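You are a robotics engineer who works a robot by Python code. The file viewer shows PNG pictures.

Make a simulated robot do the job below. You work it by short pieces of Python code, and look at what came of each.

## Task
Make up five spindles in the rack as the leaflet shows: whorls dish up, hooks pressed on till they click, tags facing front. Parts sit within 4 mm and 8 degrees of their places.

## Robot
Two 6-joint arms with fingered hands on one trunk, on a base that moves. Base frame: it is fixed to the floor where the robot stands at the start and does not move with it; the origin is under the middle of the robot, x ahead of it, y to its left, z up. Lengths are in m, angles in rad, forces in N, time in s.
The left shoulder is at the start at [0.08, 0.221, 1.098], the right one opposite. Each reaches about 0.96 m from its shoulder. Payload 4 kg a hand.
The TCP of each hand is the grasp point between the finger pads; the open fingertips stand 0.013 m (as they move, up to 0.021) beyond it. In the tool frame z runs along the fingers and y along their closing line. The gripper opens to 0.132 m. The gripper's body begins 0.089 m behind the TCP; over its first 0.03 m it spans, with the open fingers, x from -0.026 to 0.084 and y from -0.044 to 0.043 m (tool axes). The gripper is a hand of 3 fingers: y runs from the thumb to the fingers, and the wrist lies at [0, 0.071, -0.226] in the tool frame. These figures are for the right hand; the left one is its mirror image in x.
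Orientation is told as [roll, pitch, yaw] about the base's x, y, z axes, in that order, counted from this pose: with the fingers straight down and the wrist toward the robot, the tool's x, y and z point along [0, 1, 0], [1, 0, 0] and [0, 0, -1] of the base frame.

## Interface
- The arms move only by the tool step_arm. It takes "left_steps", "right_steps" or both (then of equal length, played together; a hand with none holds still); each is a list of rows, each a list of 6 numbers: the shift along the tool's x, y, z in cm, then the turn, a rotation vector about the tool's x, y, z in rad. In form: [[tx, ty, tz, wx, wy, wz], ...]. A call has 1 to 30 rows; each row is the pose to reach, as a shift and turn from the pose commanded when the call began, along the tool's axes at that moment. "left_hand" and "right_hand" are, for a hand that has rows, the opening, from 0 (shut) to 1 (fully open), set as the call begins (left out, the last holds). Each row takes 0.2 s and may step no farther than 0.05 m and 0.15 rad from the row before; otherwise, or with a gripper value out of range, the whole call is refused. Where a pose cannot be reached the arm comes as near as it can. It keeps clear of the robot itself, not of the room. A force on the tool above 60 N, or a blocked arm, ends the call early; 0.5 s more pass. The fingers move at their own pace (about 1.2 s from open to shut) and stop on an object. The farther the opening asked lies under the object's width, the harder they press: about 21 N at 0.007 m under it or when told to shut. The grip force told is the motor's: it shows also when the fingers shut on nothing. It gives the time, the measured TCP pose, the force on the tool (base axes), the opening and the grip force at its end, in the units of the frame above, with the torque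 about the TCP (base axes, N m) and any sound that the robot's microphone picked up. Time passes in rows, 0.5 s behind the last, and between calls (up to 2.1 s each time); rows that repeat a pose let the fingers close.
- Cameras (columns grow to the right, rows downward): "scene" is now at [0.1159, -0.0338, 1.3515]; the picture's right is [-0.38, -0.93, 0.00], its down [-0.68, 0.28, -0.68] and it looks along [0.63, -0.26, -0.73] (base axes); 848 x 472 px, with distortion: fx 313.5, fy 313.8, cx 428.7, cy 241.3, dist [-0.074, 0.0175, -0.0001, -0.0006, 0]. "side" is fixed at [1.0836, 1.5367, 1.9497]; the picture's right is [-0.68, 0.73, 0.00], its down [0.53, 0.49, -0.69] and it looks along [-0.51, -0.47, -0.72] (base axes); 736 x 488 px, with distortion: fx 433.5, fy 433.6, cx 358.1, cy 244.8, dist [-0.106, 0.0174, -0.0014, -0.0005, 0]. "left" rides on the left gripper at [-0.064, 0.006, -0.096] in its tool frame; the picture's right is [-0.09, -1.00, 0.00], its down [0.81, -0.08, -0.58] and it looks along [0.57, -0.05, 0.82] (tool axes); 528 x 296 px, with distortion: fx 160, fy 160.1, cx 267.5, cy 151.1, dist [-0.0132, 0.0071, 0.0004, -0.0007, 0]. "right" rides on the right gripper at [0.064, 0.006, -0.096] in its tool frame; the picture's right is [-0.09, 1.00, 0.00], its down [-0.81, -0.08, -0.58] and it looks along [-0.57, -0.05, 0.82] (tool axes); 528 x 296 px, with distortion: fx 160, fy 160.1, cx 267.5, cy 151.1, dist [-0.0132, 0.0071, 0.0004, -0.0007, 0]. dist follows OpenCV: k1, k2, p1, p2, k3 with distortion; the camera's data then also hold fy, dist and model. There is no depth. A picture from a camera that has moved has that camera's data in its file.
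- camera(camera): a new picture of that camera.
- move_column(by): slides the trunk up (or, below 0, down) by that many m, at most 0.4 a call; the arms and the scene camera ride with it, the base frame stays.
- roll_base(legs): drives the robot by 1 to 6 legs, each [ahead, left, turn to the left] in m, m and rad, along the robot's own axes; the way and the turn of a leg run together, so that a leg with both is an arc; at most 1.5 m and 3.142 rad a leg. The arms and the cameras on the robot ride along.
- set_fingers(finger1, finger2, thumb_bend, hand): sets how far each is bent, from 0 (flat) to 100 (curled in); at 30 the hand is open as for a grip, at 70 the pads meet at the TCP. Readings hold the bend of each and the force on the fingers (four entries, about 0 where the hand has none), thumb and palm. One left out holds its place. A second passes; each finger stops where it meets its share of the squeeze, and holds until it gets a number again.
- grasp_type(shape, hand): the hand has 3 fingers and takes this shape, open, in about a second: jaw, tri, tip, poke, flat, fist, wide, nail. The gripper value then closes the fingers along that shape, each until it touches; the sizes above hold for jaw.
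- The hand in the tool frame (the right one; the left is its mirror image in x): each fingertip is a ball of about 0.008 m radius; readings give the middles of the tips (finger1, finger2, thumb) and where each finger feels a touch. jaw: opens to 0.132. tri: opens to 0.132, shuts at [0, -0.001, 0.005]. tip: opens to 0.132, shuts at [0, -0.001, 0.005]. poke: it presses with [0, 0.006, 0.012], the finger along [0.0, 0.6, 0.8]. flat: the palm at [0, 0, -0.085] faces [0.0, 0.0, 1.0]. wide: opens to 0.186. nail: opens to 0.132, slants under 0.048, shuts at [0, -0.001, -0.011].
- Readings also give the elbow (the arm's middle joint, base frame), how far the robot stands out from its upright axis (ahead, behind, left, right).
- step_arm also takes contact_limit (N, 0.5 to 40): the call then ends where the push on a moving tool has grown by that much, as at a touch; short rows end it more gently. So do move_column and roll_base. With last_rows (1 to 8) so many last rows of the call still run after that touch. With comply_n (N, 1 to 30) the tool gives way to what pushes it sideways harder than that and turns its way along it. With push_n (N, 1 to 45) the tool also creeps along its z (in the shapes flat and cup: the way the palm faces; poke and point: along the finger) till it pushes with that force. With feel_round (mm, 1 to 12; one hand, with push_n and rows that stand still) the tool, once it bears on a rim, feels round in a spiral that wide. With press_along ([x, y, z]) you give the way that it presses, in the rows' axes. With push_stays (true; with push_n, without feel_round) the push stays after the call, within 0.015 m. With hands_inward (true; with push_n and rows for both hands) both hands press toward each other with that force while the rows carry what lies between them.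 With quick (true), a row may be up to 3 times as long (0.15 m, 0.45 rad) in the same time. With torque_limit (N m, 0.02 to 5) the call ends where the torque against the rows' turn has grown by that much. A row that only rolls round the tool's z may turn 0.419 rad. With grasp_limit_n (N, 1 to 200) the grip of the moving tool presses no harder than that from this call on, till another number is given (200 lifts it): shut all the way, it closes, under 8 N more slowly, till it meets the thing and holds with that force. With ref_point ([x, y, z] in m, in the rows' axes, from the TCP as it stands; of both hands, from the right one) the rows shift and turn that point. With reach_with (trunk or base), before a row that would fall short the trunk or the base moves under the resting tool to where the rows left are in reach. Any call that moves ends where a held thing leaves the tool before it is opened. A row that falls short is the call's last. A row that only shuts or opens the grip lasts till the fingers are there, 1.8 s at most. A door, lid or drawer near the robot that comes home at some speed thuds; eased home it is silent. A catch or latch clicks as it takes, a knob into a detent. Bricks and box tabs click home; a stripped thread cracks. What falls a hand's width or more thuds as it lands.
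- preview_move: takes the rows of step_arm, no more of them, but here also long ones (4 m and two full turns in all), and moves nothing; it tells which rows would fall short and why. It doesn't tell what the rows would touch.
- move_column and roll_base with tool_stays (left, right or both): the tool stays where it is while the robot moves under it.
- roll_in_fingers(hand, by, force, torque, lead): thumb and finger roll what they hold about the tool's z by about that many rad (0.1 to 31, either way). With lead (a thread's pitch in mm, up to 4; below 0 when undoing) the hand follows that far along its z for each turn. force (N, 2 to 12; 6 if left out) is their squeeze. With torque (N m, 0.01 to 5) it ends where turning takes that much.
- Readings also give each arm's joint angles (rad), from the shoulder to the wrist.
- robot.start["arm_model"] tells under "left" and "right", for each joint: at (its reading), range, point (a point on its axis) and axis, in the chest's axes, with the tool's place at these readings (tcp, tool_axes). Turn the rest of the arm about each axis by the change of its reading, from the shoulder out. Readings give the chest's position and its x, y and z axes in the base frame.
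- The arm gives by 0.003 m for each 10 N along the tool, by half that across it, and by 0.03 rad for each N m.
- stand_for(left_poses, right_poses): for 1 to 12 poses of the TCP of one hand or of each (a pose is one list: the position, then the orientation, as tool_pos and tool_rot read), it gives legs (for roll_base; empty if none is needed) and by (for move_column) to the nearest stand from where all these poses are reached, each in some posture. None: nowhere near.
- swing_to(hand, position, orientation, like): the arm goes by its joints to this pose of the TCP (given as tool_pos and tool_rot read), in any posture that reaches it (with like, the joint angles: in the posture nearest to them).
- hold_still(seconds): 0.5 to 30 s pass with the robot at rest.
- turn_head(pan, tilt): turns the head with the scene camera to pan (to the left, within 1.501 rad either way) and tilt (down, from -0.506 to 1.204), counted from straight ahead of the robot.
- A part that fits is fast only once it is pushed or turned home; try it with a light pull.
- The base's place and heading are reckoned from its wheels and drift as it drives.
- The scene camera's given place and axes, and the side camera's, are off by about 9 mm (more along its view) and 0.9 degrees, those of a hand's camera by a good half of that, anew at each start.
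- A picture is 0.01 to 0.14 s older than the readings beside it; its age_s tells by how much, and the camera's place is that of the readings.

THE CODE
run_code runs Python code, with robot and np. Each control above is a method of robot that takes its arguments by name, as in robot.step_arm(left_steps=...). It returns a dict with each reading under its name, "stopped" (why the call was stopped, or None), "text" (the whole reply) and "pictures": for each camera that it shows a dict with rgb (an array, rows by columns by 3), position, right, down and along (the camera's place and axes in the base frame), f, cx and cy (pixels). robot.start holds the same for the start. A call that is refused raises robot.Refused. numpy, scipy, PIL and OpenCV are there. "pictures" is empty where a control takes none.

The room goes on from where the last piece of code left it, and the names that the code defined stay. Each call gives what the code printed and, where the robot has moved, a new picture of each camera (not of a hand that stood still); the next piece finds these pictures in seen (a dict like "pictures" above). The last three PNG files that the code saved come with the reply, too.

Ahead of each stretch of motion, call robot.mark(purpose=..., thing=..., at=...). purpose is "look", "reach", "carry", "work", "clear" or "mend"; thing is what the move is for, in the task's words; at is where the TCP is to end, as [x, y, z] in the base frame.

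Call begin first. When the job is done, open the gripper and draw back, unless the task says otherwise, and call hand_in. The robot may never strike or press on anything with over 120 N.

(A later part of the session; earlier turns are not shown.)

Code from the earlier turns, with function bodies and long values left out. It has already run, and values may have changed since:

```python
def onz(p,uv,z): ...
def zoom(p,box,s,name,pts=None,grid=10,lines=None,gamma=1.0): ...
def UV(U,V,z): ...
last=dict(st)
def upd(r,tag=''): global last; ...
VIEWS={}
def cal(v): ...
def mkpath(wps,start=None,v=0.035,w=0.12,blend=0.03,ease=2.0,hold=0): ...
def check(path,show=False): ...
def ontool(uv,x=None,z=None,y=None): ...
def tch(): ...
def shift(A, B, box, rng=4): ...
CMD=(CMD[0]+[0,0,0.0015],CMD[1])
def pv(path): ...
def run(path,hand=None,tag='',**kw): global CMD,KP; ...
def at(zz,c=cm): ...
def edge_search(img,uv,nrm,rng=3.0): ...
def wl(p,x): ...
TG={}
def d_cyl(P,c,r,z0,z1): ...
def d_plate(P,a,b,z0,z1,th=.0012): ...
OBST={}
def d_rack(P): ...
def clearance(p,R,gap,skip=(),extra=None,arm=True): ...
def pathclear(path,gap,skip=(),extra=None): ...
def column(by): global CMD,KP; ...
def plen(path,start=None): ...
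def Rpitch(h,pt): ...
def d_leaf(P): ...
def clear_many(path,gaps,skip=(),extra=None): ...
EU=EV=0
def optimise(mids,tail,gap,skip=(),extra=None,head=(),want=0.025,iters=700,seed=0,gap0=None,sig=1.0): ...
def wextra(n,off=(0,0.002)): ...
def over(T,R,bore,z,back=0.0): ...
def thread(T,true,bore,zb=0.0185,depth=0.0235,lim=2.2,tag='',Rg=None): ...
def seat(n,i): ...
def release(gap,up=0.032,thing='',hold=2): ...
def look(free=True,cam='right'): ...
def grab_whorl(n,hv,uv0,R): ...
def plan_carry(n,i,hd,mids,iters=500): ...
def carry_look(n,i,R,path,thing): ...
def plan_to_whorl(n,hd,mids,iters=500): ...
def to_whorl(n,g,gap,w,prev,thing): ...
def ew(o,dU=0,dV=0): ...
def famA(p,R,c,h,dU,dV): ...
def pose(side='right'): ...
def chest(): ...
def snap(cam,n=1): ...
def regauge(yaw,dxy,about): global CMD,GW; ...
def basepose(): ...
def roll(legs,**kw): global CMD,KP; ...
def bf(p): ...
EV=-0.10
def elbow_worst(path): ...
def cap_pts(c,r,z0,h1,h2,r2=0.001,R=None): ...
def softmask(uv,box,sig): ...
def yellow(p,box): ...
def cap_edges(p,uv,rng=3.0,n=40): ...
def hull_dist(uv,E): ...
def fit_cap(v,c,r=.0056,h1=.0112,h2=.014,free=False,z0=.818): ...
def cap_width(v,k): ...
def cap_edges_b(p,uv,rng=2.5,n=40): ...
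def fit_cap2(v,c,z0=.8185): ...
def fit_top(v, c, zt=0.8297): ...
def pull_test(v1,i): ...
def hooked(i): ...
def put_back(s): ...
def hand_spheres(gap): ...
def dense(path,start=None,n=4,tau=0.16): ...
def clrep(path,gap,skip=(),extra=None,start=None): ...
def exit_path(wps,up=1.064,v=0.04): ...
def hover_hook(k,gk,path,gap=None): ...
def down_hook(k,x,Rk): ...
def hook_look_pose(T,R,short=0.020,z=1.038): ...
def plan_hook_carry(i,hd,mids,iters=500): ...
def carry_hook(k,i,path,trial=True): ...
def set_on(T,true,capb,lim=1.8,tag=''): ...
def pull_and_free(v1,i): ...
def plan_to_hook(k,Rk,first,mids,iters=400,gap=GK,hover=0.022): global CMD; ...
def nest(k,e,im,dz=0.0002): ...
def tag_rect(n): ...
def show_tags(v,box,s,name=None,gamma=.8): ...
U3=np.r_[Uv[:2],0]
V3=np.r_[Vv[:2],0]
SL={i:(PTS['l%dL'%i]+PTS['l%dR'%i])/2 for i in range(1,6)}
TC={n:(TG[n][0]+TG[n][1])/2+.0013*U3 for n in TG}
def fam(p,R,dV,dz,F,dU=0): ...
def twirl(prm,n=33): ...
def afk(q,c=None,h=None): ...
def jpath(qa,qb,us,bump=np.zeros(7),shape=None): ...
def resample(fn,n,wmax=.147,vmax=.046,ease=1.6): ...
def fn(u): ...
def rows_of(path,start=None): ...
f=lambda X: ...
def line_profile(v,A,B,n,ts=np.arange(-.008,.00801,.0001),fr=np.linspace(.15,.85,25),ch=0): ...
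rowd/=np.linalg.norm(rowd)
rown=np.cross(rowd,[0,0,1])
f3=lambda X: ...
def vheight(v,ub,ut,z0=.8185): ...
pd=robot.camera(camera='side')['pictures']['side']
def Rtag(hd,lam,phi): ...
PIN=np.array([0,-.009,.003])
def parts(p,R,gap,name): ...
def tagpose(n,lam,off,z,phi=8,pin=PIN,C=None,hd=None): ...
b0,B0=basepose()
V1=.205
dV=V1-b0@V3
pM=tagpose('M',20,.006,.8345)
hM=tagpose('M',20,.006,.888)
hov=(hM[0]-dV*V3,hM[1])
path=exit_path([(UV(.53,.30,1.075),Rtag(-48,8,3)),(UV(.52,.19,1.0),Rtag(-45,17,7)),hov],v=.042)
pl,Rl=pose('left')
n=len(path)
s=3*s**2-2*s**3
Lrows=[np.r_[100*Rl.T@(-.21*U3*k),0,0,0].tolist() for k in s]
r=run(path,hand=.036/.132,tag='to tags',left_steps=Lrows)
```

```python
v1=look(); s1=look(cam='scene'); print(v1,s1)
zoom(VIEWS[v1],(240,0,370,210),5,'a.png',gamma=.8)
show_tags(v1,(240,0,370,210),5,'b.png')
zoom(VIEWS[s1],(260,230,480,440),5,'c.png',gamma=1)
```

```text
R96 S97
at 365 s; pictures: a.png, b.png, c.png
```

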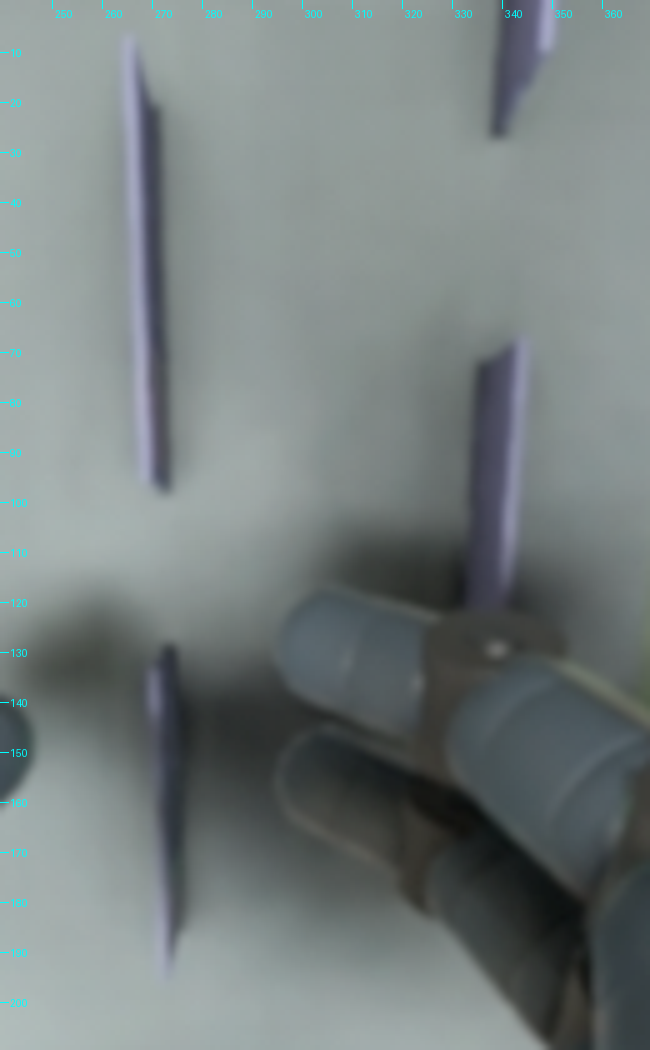

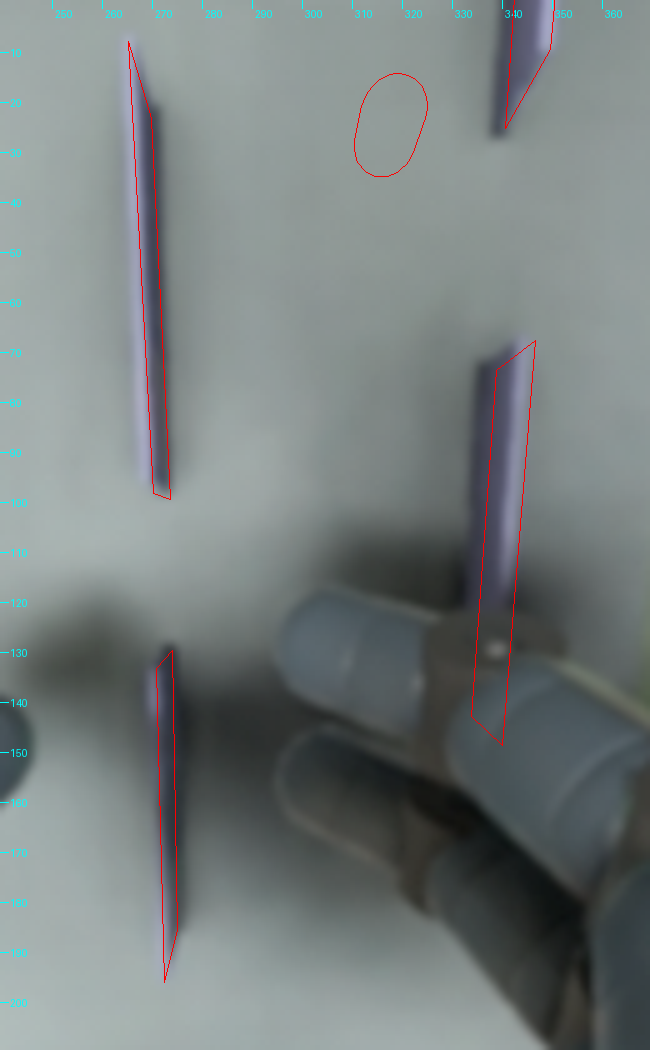

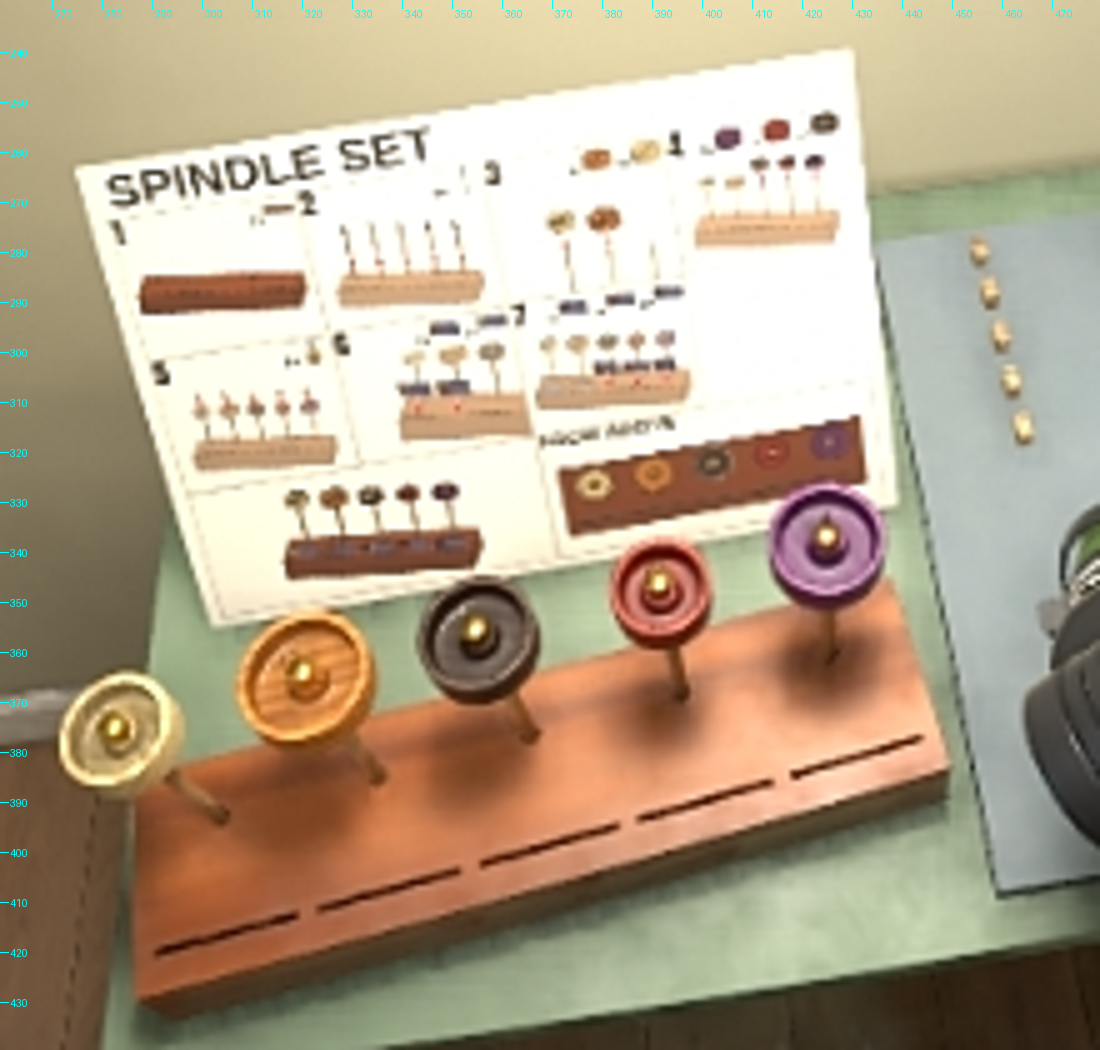

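```python
def rollV(V,U=None):
    global EV,EU
    b0,B0=basepose(); D=(V-b0@V3)*V3+((.124 if U is None else U)-b0@U3)*U3; l=B0.T@D
    r=roll([[float(l[0]),float(l[1]),0.]]); b1,_=basepose(); EV=b1@V3-.476; return r
r=rollV(.205); print(f3(CMD[0]),f3(hM[0]))
v2=look(); show_tags(v2,(200,0,370,290),4,'a.png'); zoom(VIEWS[v2],(230,60,320,210),7,'b.png',gamma=.8)
```

```text
roll None t 366.8 [0.2314, 0.0544, -0.778] UV [0.1252 0.2021] tool vs cmd [0.5 1.4 1.3] [2. 1. 9.]
[ 0.515 -0.017  0.89 ] [ 0.515 -0.013  0.89 ]
at 367 s; pictures: scene, right, left, side, a.png, b.png
```

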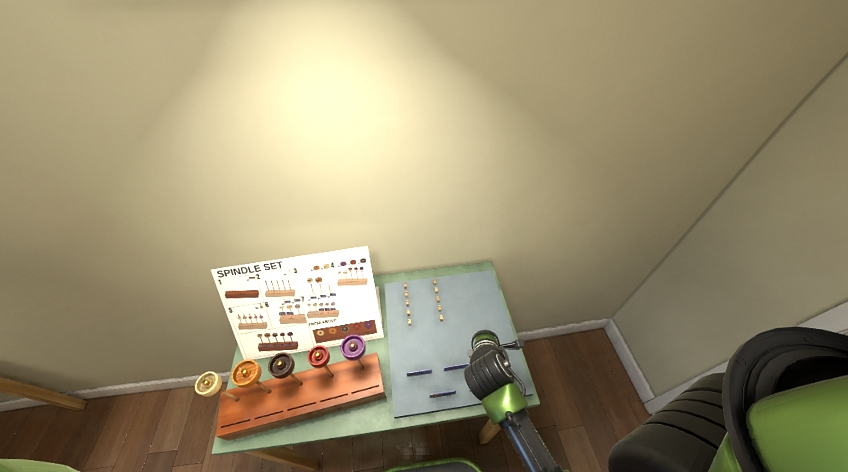

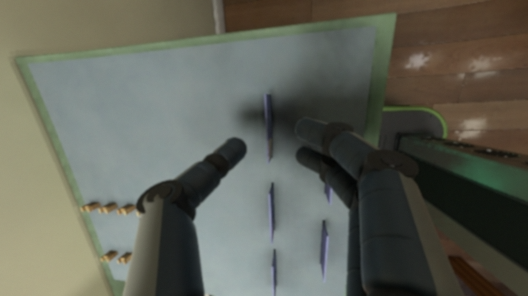

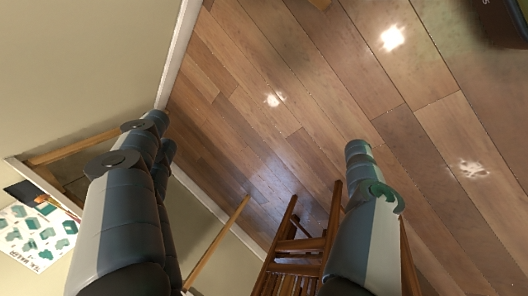

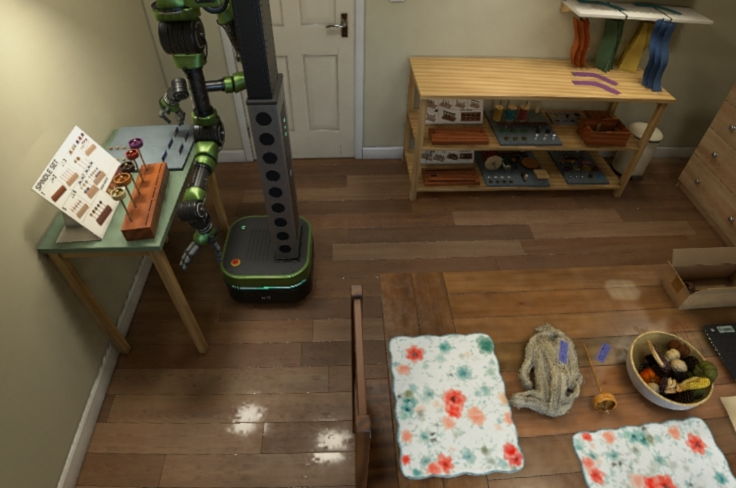

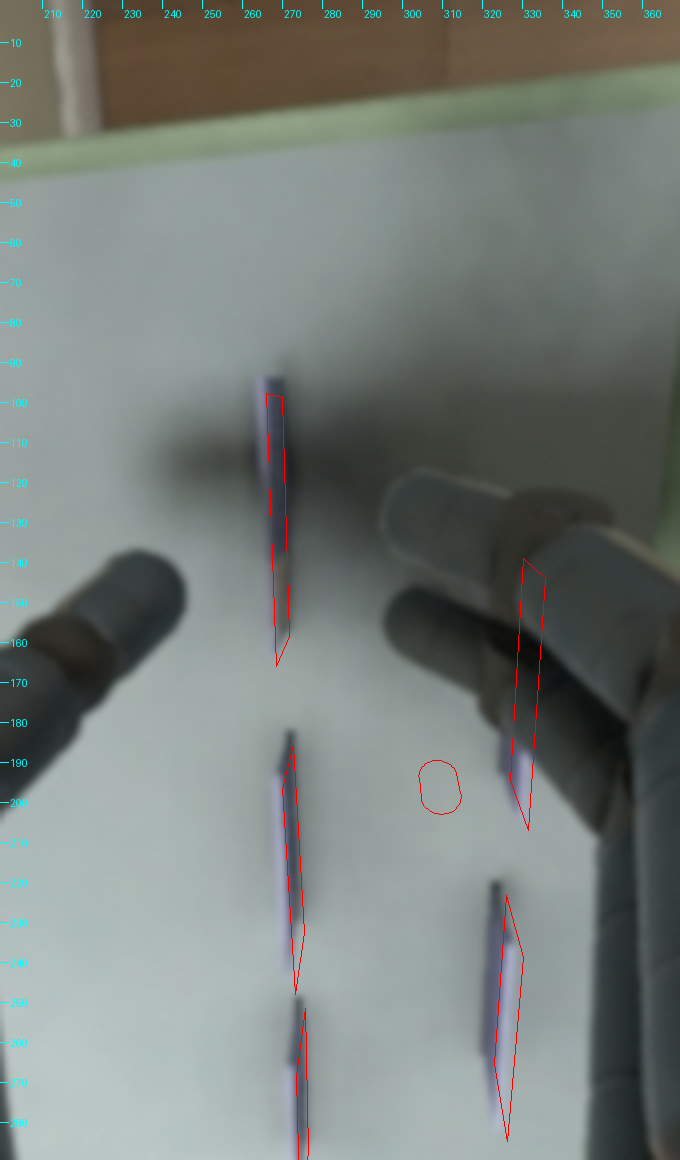

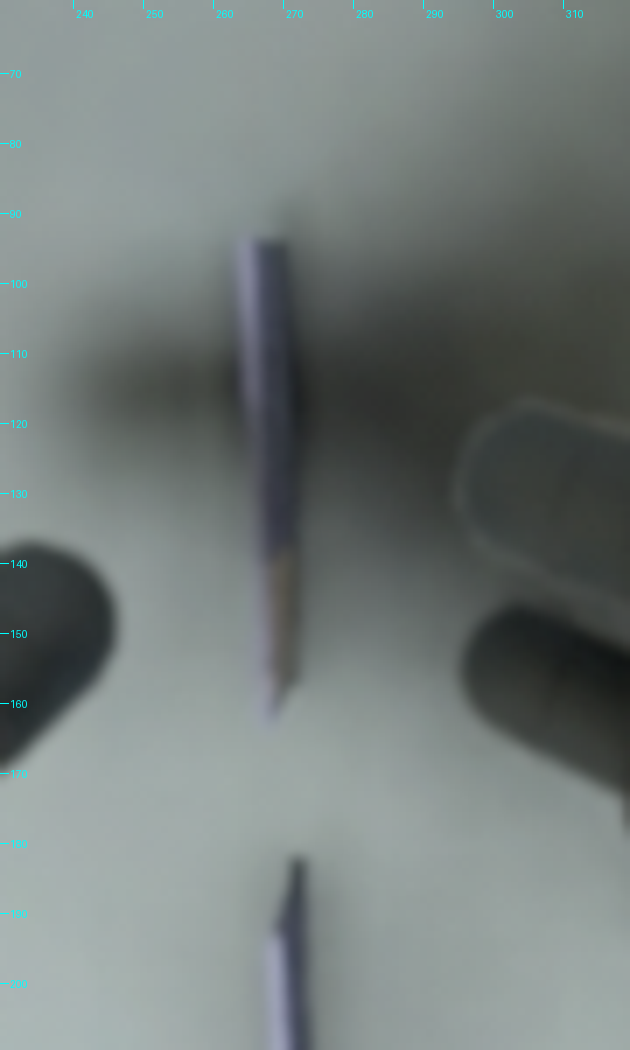

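```python
zoom(VIEWS[v2],(250,170,340,296),8,'a.png',gamma=.8)
for v,obs in ((v1,{'P':[(265.2,6.5),(268.8,96.8)],'W':[(270.3,132),(273,195)],'Pb':[(269.7,20.3),(272.2,98)],'Wb':[(273.3,128.3),(274.6,186)]}),(v2,{'M':[(264.8,93.5),(267.6,163.3)],'Mb':[(269,94),(270.8,157.6)],'P':[(268.6,192.7),(271.6,243.5)],'Pb':[(272,182),(274,229.5)]})):
    for k,o in obs.items():
        z=.8185 if k.endswith('b') else .8437
        X=[onz(cal(v),uv,z) for uv in o]; print(v,k,np.round([[x@U3,x@V3] for x in X],4).tolist(),'len',round(1000*np.linalg.norm(X[0]-X[1]),1))
print(cal(v2)['position'],CMD[0],VIEWS[v2]['read'][0])
```

```text
R96 P [[0.523, 0.0493], [0.5218, 0.1199]] len 70.6
R96 W [[0.5212, 0.1529], [0.5198, 0.2224]] len 69.5
R96 Pb [[0.523, 0.048], [0.5221, 0.1198]] len 71.8
R96 Wb [[0.5215, 0.1525], [0.5211, 0.2247]] len 72.2
R98 M [[0.5254, -0.0577], [0.5247, 0.0113]] len 69.0
R98 Mb [[0.5253, -0.059], [0.525, 0.0131]] len 72.1
R98 P [[0.5245, 0.0456], [0.5226, 0.1146]] len 69.1
R98 Pb [[0.5242, 0.045], [0.5228, 0.1162]] len 71.2
[ 0.3198 -0.3838  0.9993] [ 0.3528 -0.3753  0.8901] [ 0.3525 -0.375   0.891 ]
at 367 s; pictures: a.png
```

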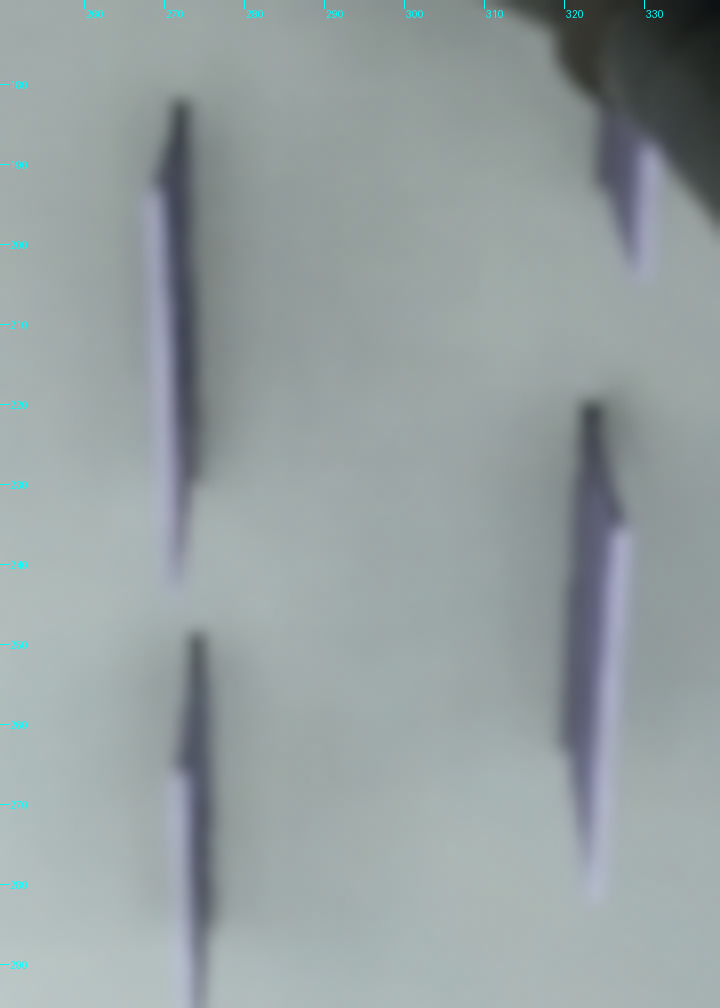

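```python
regauge(0,.0035*V3-.001*U3,CMD[0])
def settag(n,L,Rr,zt=.8437):
    TG[n]=(UV(*L,.818),UV(*Rr,zt)); TC[n]=(TG[n][0]+TG[n][1])/2; OBST['t'+n]=(OBST['t'+n][0],TG[n][0],TG[n][1],.818,zt,.0013)
settag('M',(.5237,.0148),(.5244,-.0542)); settag('P',(.5218,.1195),(.523,.0495)); settag('W',(.5202,.2228),(.5212,.153))
def slotpose(i,lam,off,z,phi=8,pin=PIN,dn=0):
    R=Rtag(-36.6,lam,phi); return np.r_[SL[i][:2]+off*rowd[:2]+dn*rown[:2],z]-R@pin,R
b0,_=basepose(); print(f3(b0))
for lam in (6,9,12,15,20):
    for off in (.006,.014):
        print(lam,off,'pick',[round(float(fam(*tagpose('M',lam,off,z),b0@V3-.476,0,'B')),2) for z in (.835,.865)],'slot',{V:[round(float(fam(*slotpose(1,lam,off,z),V-.476,0,'B')),2) for z in (.878,.9)] for V in (.42,.45,.48,.5)})
```

```text
GW yaw mrad 0.0 shift at TCP mm [1.8 3.2 0. ]
[0.124 0.206 0.   ]
6 0.006 pick [-0.0, -0.03] slot {0.42: [0.43, 0.43], 0.45: [0.57, 0.56], 0.48: [0.59, 0.55], 0.5: [0.6, 0.56]}
6 0.014 pick [0.05, 0.02] slot {0.42: [0.38, 0.38], 0.45: [0.56, 0.56], 0.48: [0.58, 0.55], 0.5: [0.6, 0.55]}
9 0.006 pick [0.08, 0.04] slot {0.42: [0.36, 0.36], 0.45: [0.55, 0.53], 0.48: [0.57, 0.52], 0.5: [0.57, 0.52]}
9 0.014 pick [0.13, 0.09] slot {0.42: [0.31, 0.31], 0.45: [0.5, 0.5], 0.48: [0.57, 0.52], 0.5: [0.57, 0.52]}
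12 0.006 pick [0.15, 0.1] slot {0.42: [0.28, 0.29], 0.45: [0.48, 0.48], 0.48: [0.54, 0.5], 0.5: [0.54, 0.5]}
12 0.014 pick [0.2, 0.15] slot {0.42: [0.23, 0.24], 0.45: [0.43, 0.43], 0.48: [0.54, 0.49], 0.5: [0.54, 0.49]}
15 0.006 pick [0.22, 0.16] slot {0.42: [0.21, 0.22], 0.45: [0.41, 0.41], 0.48: [0.51, 0.47], 0.5: [0.51, 0.47]}
15 0.014 pick [0.26, 0.2] slot {0.42: [0.15, 0.16], 0.45: [0.35, 0.36], 0.48: [0.51, 0.47], 0.5: [0.51, 0.47]}
20 0.006 pick [0.3, 0.24] slot {0.42: [0.07, 0.09], 0.45: [0.28, 0.29], 0.48: [0.47, 0.43], 0.5: [0.47, 0.43]}
20 0.014 pick [0.34, 0.27] slot {0.42: [0.01, 0.03], 0.45: [0.23, 0.24], 0.48: [0.43, 0.43], 0.5: [0.47, 0.43]}
at 367 s; pictures: none, as the robot has not moved
```

```python
pM=tagpose('M',12,.012,.8362); robot.mark(purpose='reach',thing='maple tag',at=bf(pM[0]))
r=upd(robot.set_fingers(finger1=72,finger2=72,thumb_bend=59,hand='right'),'pre'); print(r['text']); 
T=np.array(last['right_fingertips']); print(T)
```

```text
clock: 368.1
left_tool_pos: [0.7008, 0.3752, 0.7396]
left_tool_rot: [0.038, -0.429, -0.098]
left_force: [0.9, -0.1, -0.6]
left_mean force: [-0.07, -0.07, 0.17]
left_wrist_torque: [0.02, -0.02, 0.0]
left_finger_gap: 0.132
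left_grip_force: 0.2
left_shape: jaw
left_bend: [30.0, 30.0, 30.0]
left_finger forces: [0.0, 0.1, 0.1, 0.0, 0.0, 0.1]
left_fingertips: [[-0.0118, 0.0742, 0.0048], [0.0121, 0.0742, 0.005], [0.0003, -0.0748, 0.0041]]
left_joint angles: [1.525, -0.14, 0.0, 1.511, -0.22, -1.531, -0.799]
left_elbow: [0.4296, 0.1486, 1.0777]
right_tool_pos: [0.3496, -0.3763, 0.8898]
right_tool_rot: [0.349, 0.129, 2.418]
right_force: [0.3, -0.5, -0.6]
right_mean force: [0.12, -0.02, 0.15]
right_wrist_torque: [0.0, 0.01, -0.02]
right_finger_gap: 0.0362
right_grip_force: 0.0
right_shape: fingers
right_bend: [61.0, 61.0, 59.0]
right_finger forces: [0.0, 0.0, 0.0, 0.0, 0.0, 0.0]
right_fingertips: [[0.0126, 0.0229, 0.0049], [-0.0115, 0.0235, 0.0053], [0.0007, -0.027, 0.0038]]
right_joint angles: [-0.321, -0.438, 0.0, 2.096, -0.576, -0.955, -2.817]
right_elbow: [0.0211, -0.1009, 1.1011]
trunk travel left (down, up): [-0.708, 0.132]
robot x, y, heading: [0.231, 0.054, -0.778]
stands out: [0.451, 0.29, 0.625, 0.323]
chest position: [0.2294, 0.0552, 1.456]
chest axes: [[0.7129, -0.7013, -0.0005], [0.7013, 0.7129, -0.0006], [0.0008, 0.0001, 1.0]]
head pan, tilt: [-0.152, 0.85]
[[ 0.0126  0.0229  0.0049]
 [-0.0115  0.0235  0.0053]
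 [ 0.0007 -0.027   0.0038]]
at 368 s; pictures: scene, side
```

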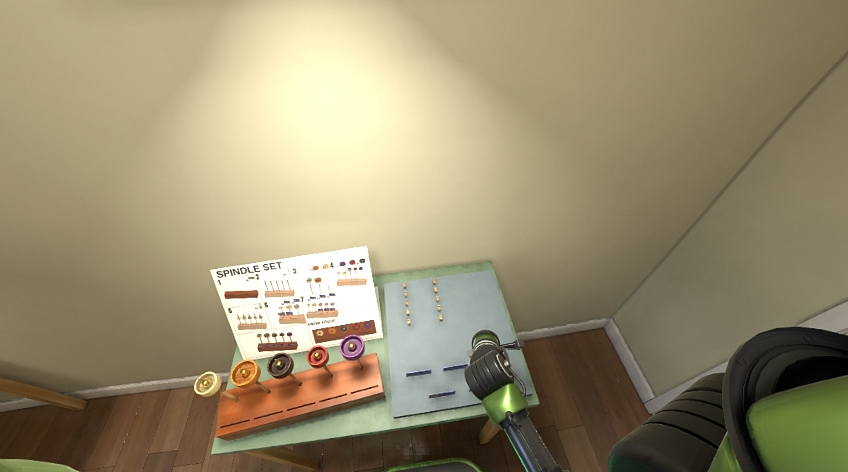

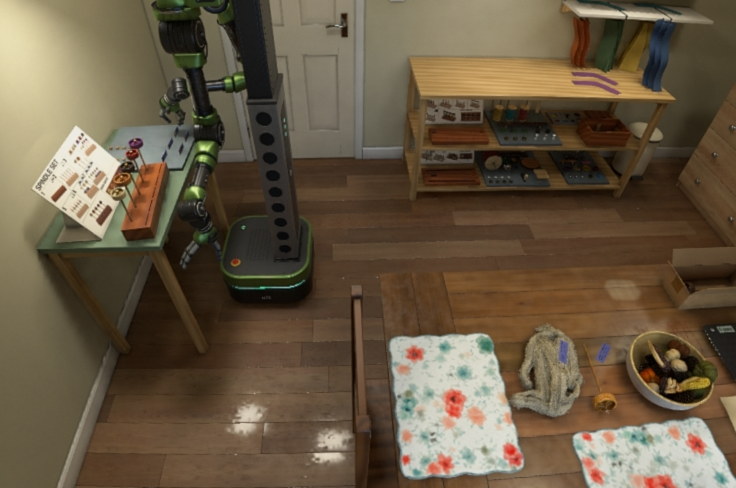

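```python
r=upd(robot.set_fingers(finger1=72,finger2=72,hand='right'),'pre'); print(r['right_bend'],r['right_fingertips'],r['right_finger_gap'])
T=np.array(last['right_fingertips'])
up=tagpose('M',12,.012,.862)
path=mkpath([up,pM],v=.02,w=.08,blend=.01,ease=2.5,hold=1)
for p,R in path: print(f3(p+R@PIN),np.round([(p+R@t)[2] for t in T],4),np.round([1000*((p+R@t)-TC['M'])@U3 for t in T],1))
print(check(path))
```

```text
[63.0, 63.0, 59.0] [[0.0123, 0.0189, 0.0049], [-0.0121, 0.0207, 0.005], [0.0007, -0.027, 0.0038]] 0.0326
[ 0.523 -0.012  0.886] [0.8844 0.876  0.8876] [-28.1 -30.1  17.1]
[ 0.523 -0.011  0.878] [0.8759 0.8685 0.8797] [-27.8 -29.8  17.3]
[ 0.524 -0.008  0.865] [0.8623 0.8564 0.867 ] [-27.5 -29.5  17.7]
[ 0.524 -0.008  0.85 ] [0.8469 0.8415 0.8518] [-27.3 -29.4  17.8]
[ 0.524 -0.008  0.84 ] [0.8365 0.8311 0.8414] [-27.3 -29.4  17.8]
[ 0.524 -0.008  0.836] [0.8331 0.8277 0.838 ] [-27.3 -29.4  17.8]
[ 0.524 -0.008  0.836] [0.8331 0.8277 0.838 ] [-27.3 -29.4  17.8]
0.1664234816924539
at 369 s; pictures: scene, right, side
```

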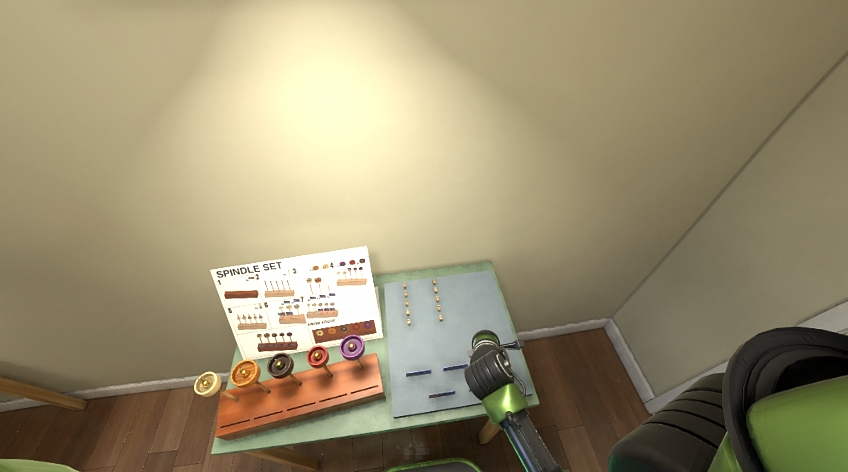

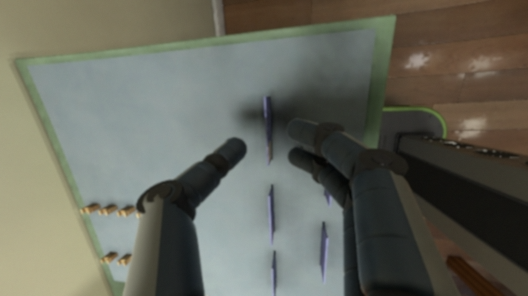

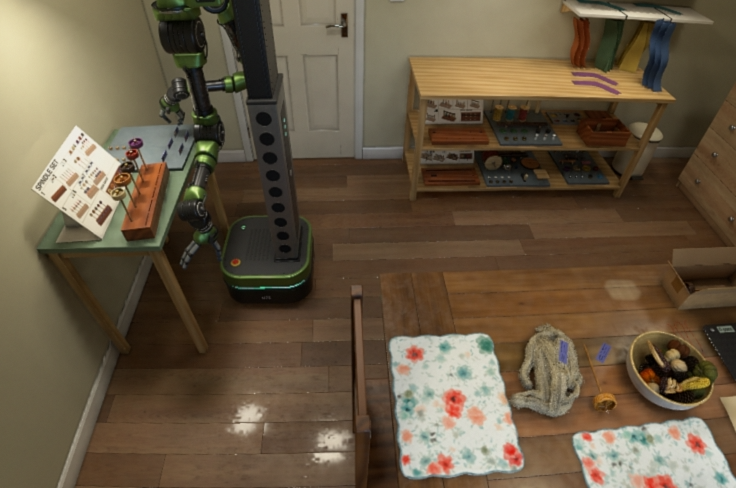

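```python
rr=robot.camera(camera='right'); print(rr['text'][:600]); p=rr['pictures']['right']
zoom(p,(200,80,340,200),7,'a.png',gamma=.7)
for uv in ((286.5,131),(288,158)): print(ontool(uv,x=.012 if uv[1]<140 else -.012))
```

```text
taken
[0.012  0.0126 0.0036]
[-0.012   0.0133  0.0043]
at 369 s; pictures: a.png
```

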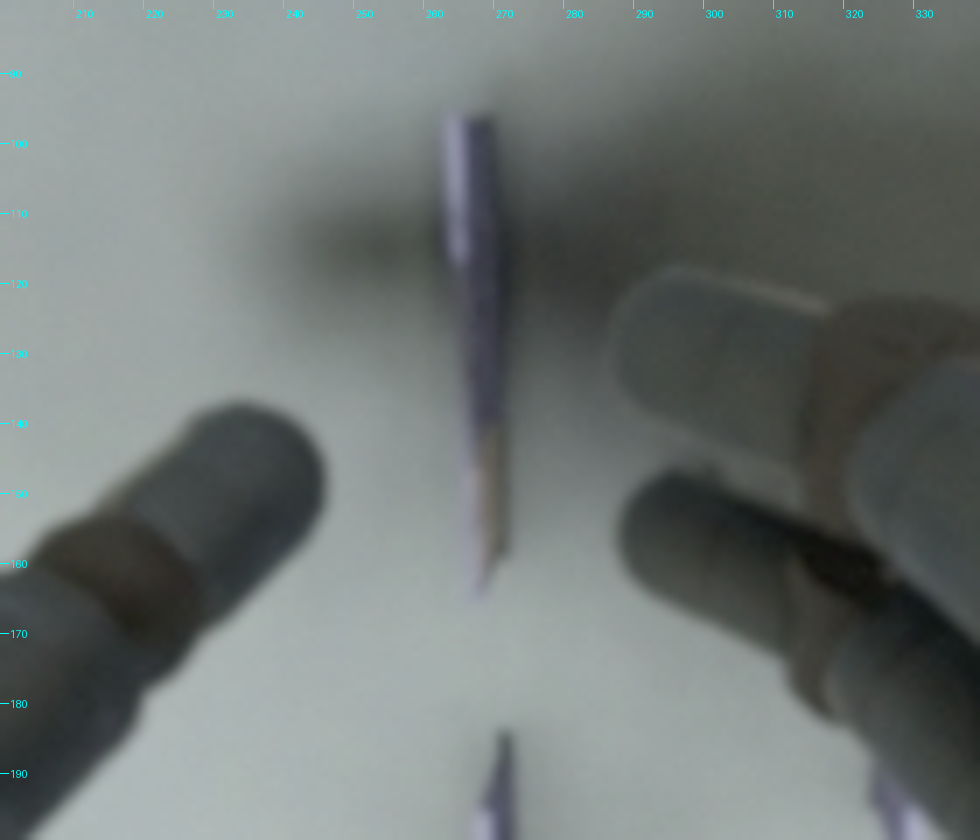

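```python
v3=look(); sh=[shift(VIEWS[v2],VIEWS[v3],b) for b in ((255,85,285,110),(258,175,285,205),(315,212,335,245))] if False else None
a,b=[onz(cal(v3),uv,.8437) for uv in ((264.6,96),(267.4,165.3))]; pp=onz(cal(v3),(268.3,194.7),.8437); pb=onz(cal(v3),(271.8,184),.8185)
print([np.round([x@U3,x@V3],4) for x in (a,b,pp,pb)])
e=UV(.523,.0487,0)-np.r_[(pp+pb)[:2]/2,0]; print('gauge',np.round(1000*e,1)); regauge(0,e,CMD[0]); a=a+e; b=b+e
settag('M',(b@U3,b@V3),(a@U3,a@V3))
pM=tagpose('M',12,.012,.837,phi=6); up=tagpose('M',12,.012,.862,phi=6)
path=mkpath([up,pM],v=.018,w=.08,blend=.01,ease=2.5,hold=1)
p,R=pM; print(np.round([(p+R@t)[2] for t in T],4))
robot.mark(purpose='reach',thing='maple tag',at=bf(pM[0]))
r=run(path,tag='down M',grasp_limit_n=8); tch()
v4=look(); show_tags(v4,(200,60,340,230),6,'a.png')
```

```text
[array([ 0.5246, -0.052 ]), array([0.5239, 0.0169]), array([0.5238, 0.0514]), array([0.5234, 0.0511])]
gauge [-2.3 -1.4  0. ]
GW yaw mrad 0.0 shift at TCP mm [-0.5  1.8  0. ]
[0.8349 0.8295 0.8382]
[down M] t 371.1 stop  | pos [ 0.3557 -0.3696  0.8385] err mm [-2.4 -0.4 -0.5] mrad [ 4. -1.  6.] F [-1.1, -0.9, -0.2] T [0.03, -0.03, -0.02] gap 0.0182 grip 0.0
touch None tips [[0.0115, 0.0045, 0.0029], [-0.0121, 0.0044, 0.0031], [0.0007, -0.027, 0.0038]] ff [0.1, 0.0, 0.0, 0.0, 0.0, 0.0] gap 0.0182 grip 0.0
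at 371 s; pictures: scene, right, side, a.png
```

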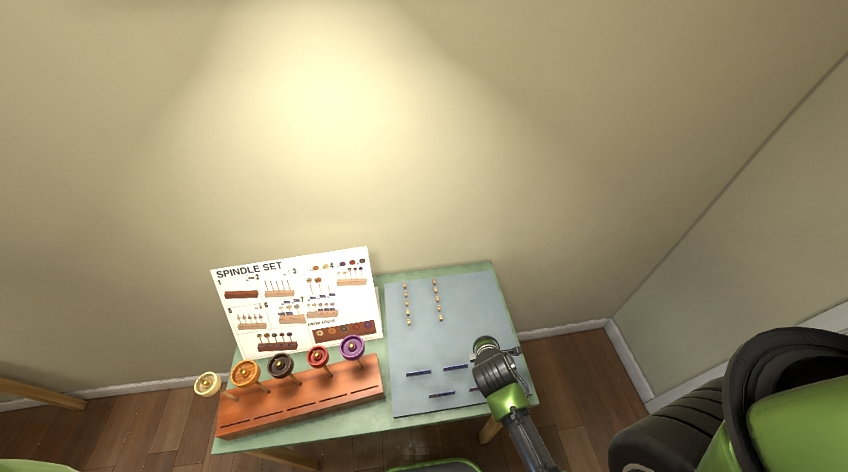

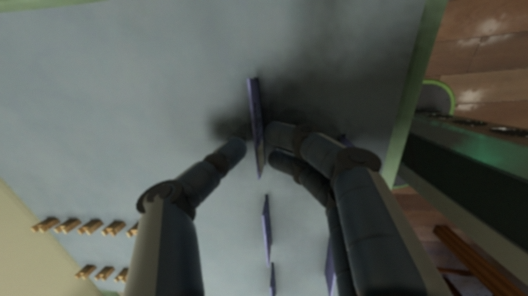

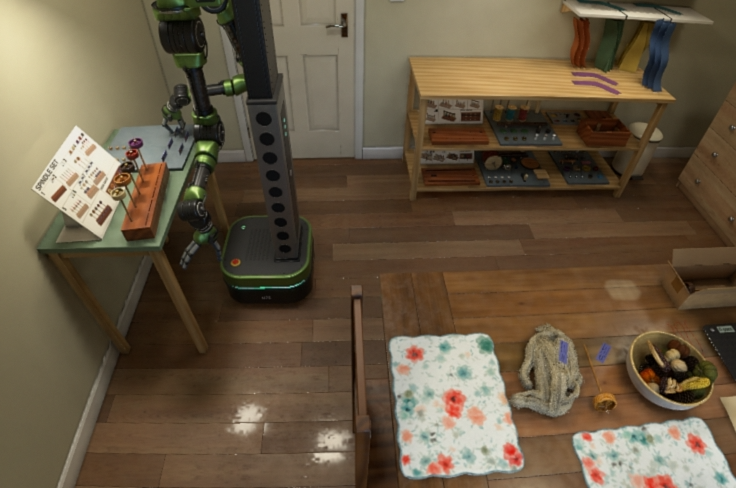

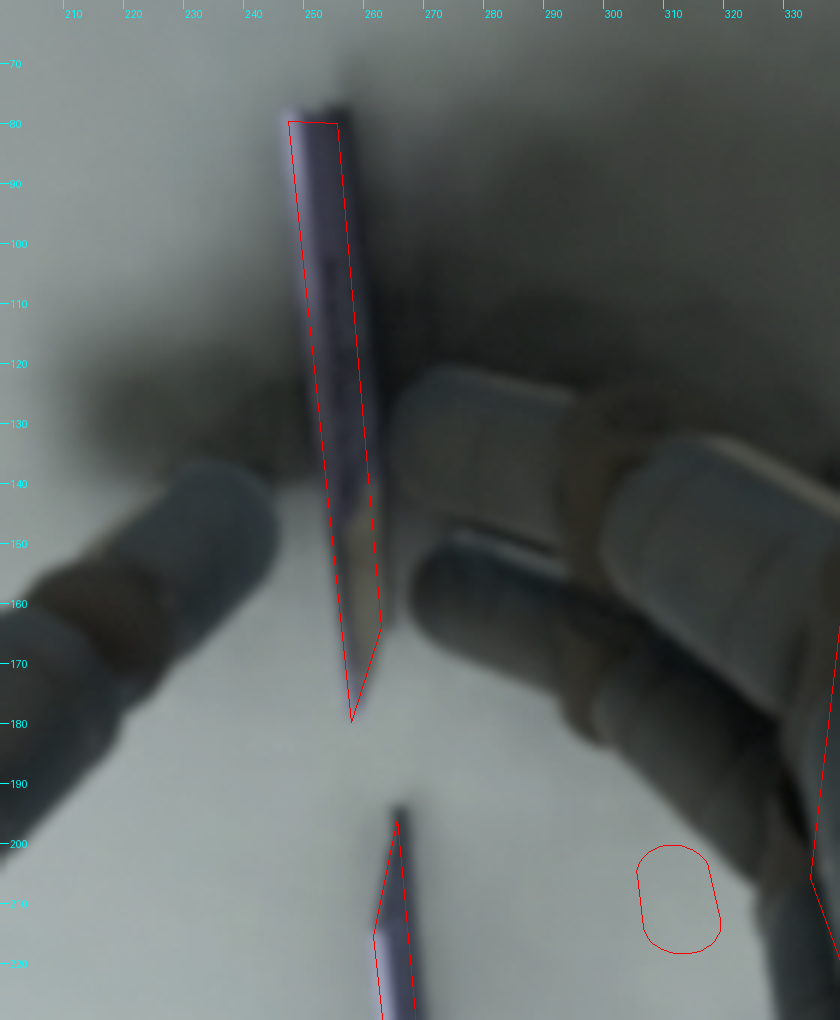

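```python
r=upd(robot.set_fingers(finger1=77,finger2=77,thumb_bend=66.5,hand='right'),'close'); print(r['right_bend'],r['right_force'],r['right_mean force'],r['right_wrist_torque']); tch()
v5=look(); show_tags(v5,(200,60,340,230),6,'a.png')
```

```text
[76.0, 76.0, 65.0] [1.0, -2.0, -0.8] [0.52, -0.52, -0.21] [-0.03, -0.03, 0.0]
touch [[0.0119, -0.0097, -0.0023], [-0.0108, -0.0086, -0.002], [0.0009, -0.0097, 0.0041]] tips [[0.0118, -0.0023, -0.0022], [-0.0125, -0.0017, -0.0016], [-0.0003, -0.0178, 0.0043]] ff [2.7, 2.4, 0.0, 0.0, 6.9, 0.0] gap 0.0045 grip 5.9
at 373 s; pictures: scene, right, side, a.png
```

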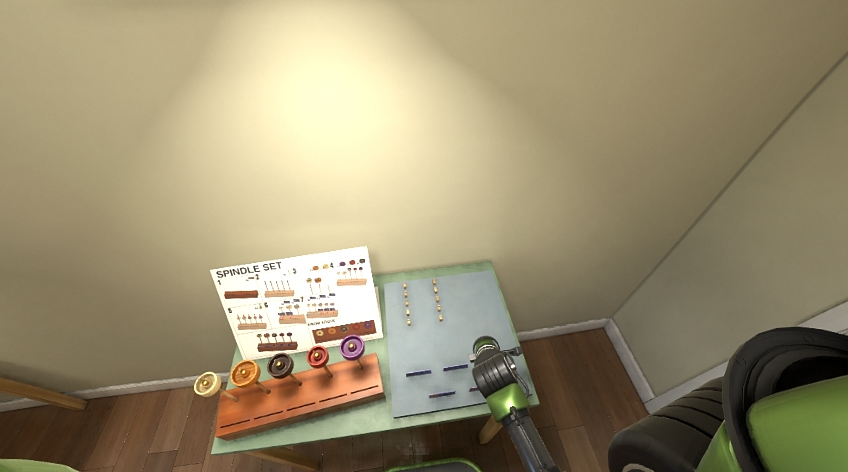

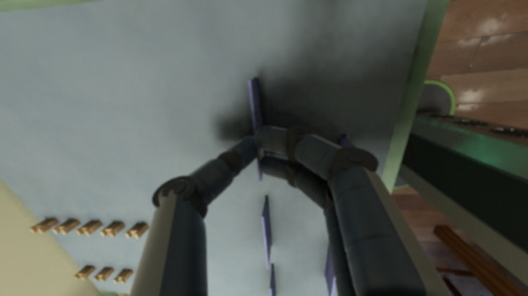

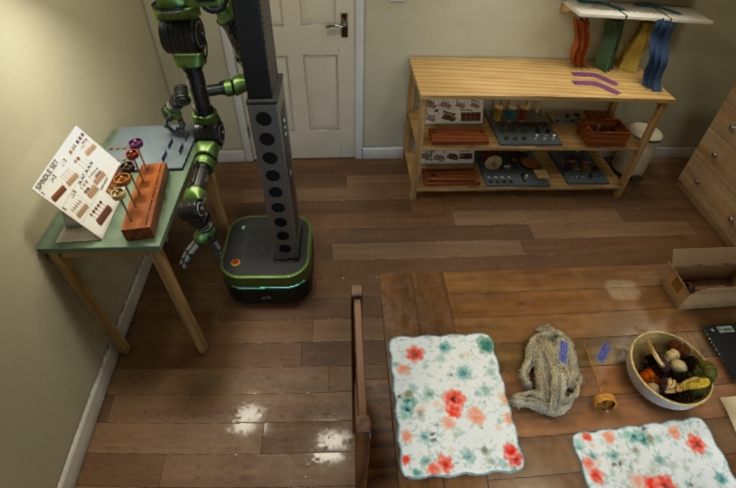

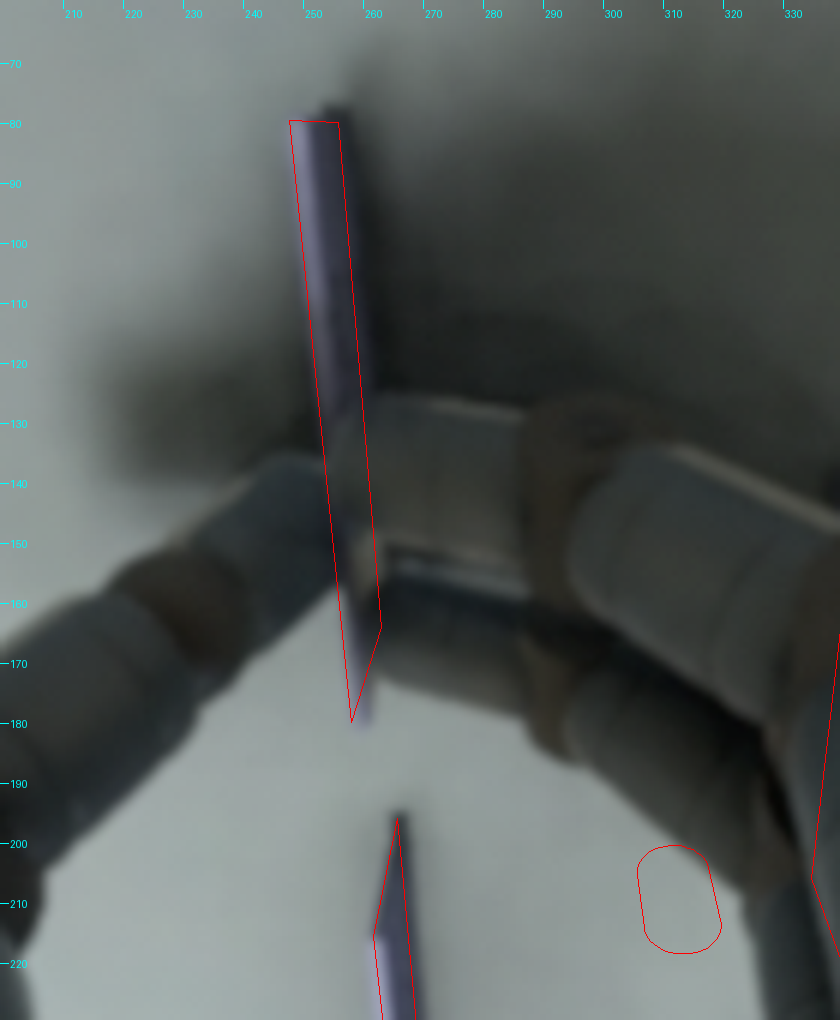

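```python
PIN=np.array([0,-.007,.0025])
def tagpose(n,lam,off,z,phi=10,pin=None,C=None,hd=None):
    pin=PIN if pin is None else pin
    a,b=TG[n]; e=(a-b)[:2]; e=np.r_[e/np.linalg.norm(e),0]; C=(a+b)/2 if C is None else C
    hd=np.degrees(np.arctan2(e[1],e[0]))-90 if hd is None else hd
    R=Rtag(hd,lam,phi); return np.r_[C[:2]+off*e[:2],z]-R@pin,R
def slotpose(i,lam,off,z,phi=10,pin=None,dn=0):
    pin=PIN if pin is None else pin
    R=Rtag(-36.6,lam,phi); return np.r_[SL[i][:2]+off*rowd[:2]+dn*rown[:2],z]-R@pin,R
pM=tagpose('M',12,.012,.8355); print(np.round(1000*(pM[0]-CMD[0])@np.c_[U3,V3,[0,0,1]],1),check([pM]))
robot.mark(purpose='mend',thing='maple tag',at=bf(pM[0]))
r=upd(robot.set_fingers(finger1=72,finger2=72,thumb_bend=61,hand='right'),'ease'); print(r['right_bend']); tch()
if max(r['right_finger forces'])<.6:
    r=run(mkpath([pM],v=.004,w=.04,ease=1.5,hold=1),tag='lower'); tch()
v6=look(); show_tags(v6,(200,60,340,230),6,'a.png')
```

```text
[ 2.2  0.2 -1.9] 0.23807420490790498
[72.0, 72.0, 61.0]
touch [[0.0119, -0.0097, -0.0023], [-0.0108, -0.0086, -0.002], [0.0009, -0.0097, 0.0041]] tips [[0.0126, 0.0044, 0.0023], [-0.0113, 0.0047, 0.0024], [-0.0004, -0.0243, 0.0034]] ff [0.1, 0.1, 0.0, 0.0, 0.0, 0.1] gap 0.0152 grip 0.1
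[lower] t 375.3 stop  | pos [ 0.3594 -0.3712  0.8374] err mm [ 0.1 -0.6  0.7] mrad [-1.  0.  2.] F [-0.2, -0.3, -0.1] T [0.02, 0.0, -0.01] gap 0.0152 grip 0.1
touch None tips [[0.0126, 0.0044, 0.0023], [-0.0114, 0.004, 0.003], [-0.0004, -0.0243, 0.0034]] ff [0.0, 0.1, 0.0, 0.0, 0.1, 0.0] gap 0.0152 grip 0.1
at 375 s; pictures: scene, right, side, a.png
```

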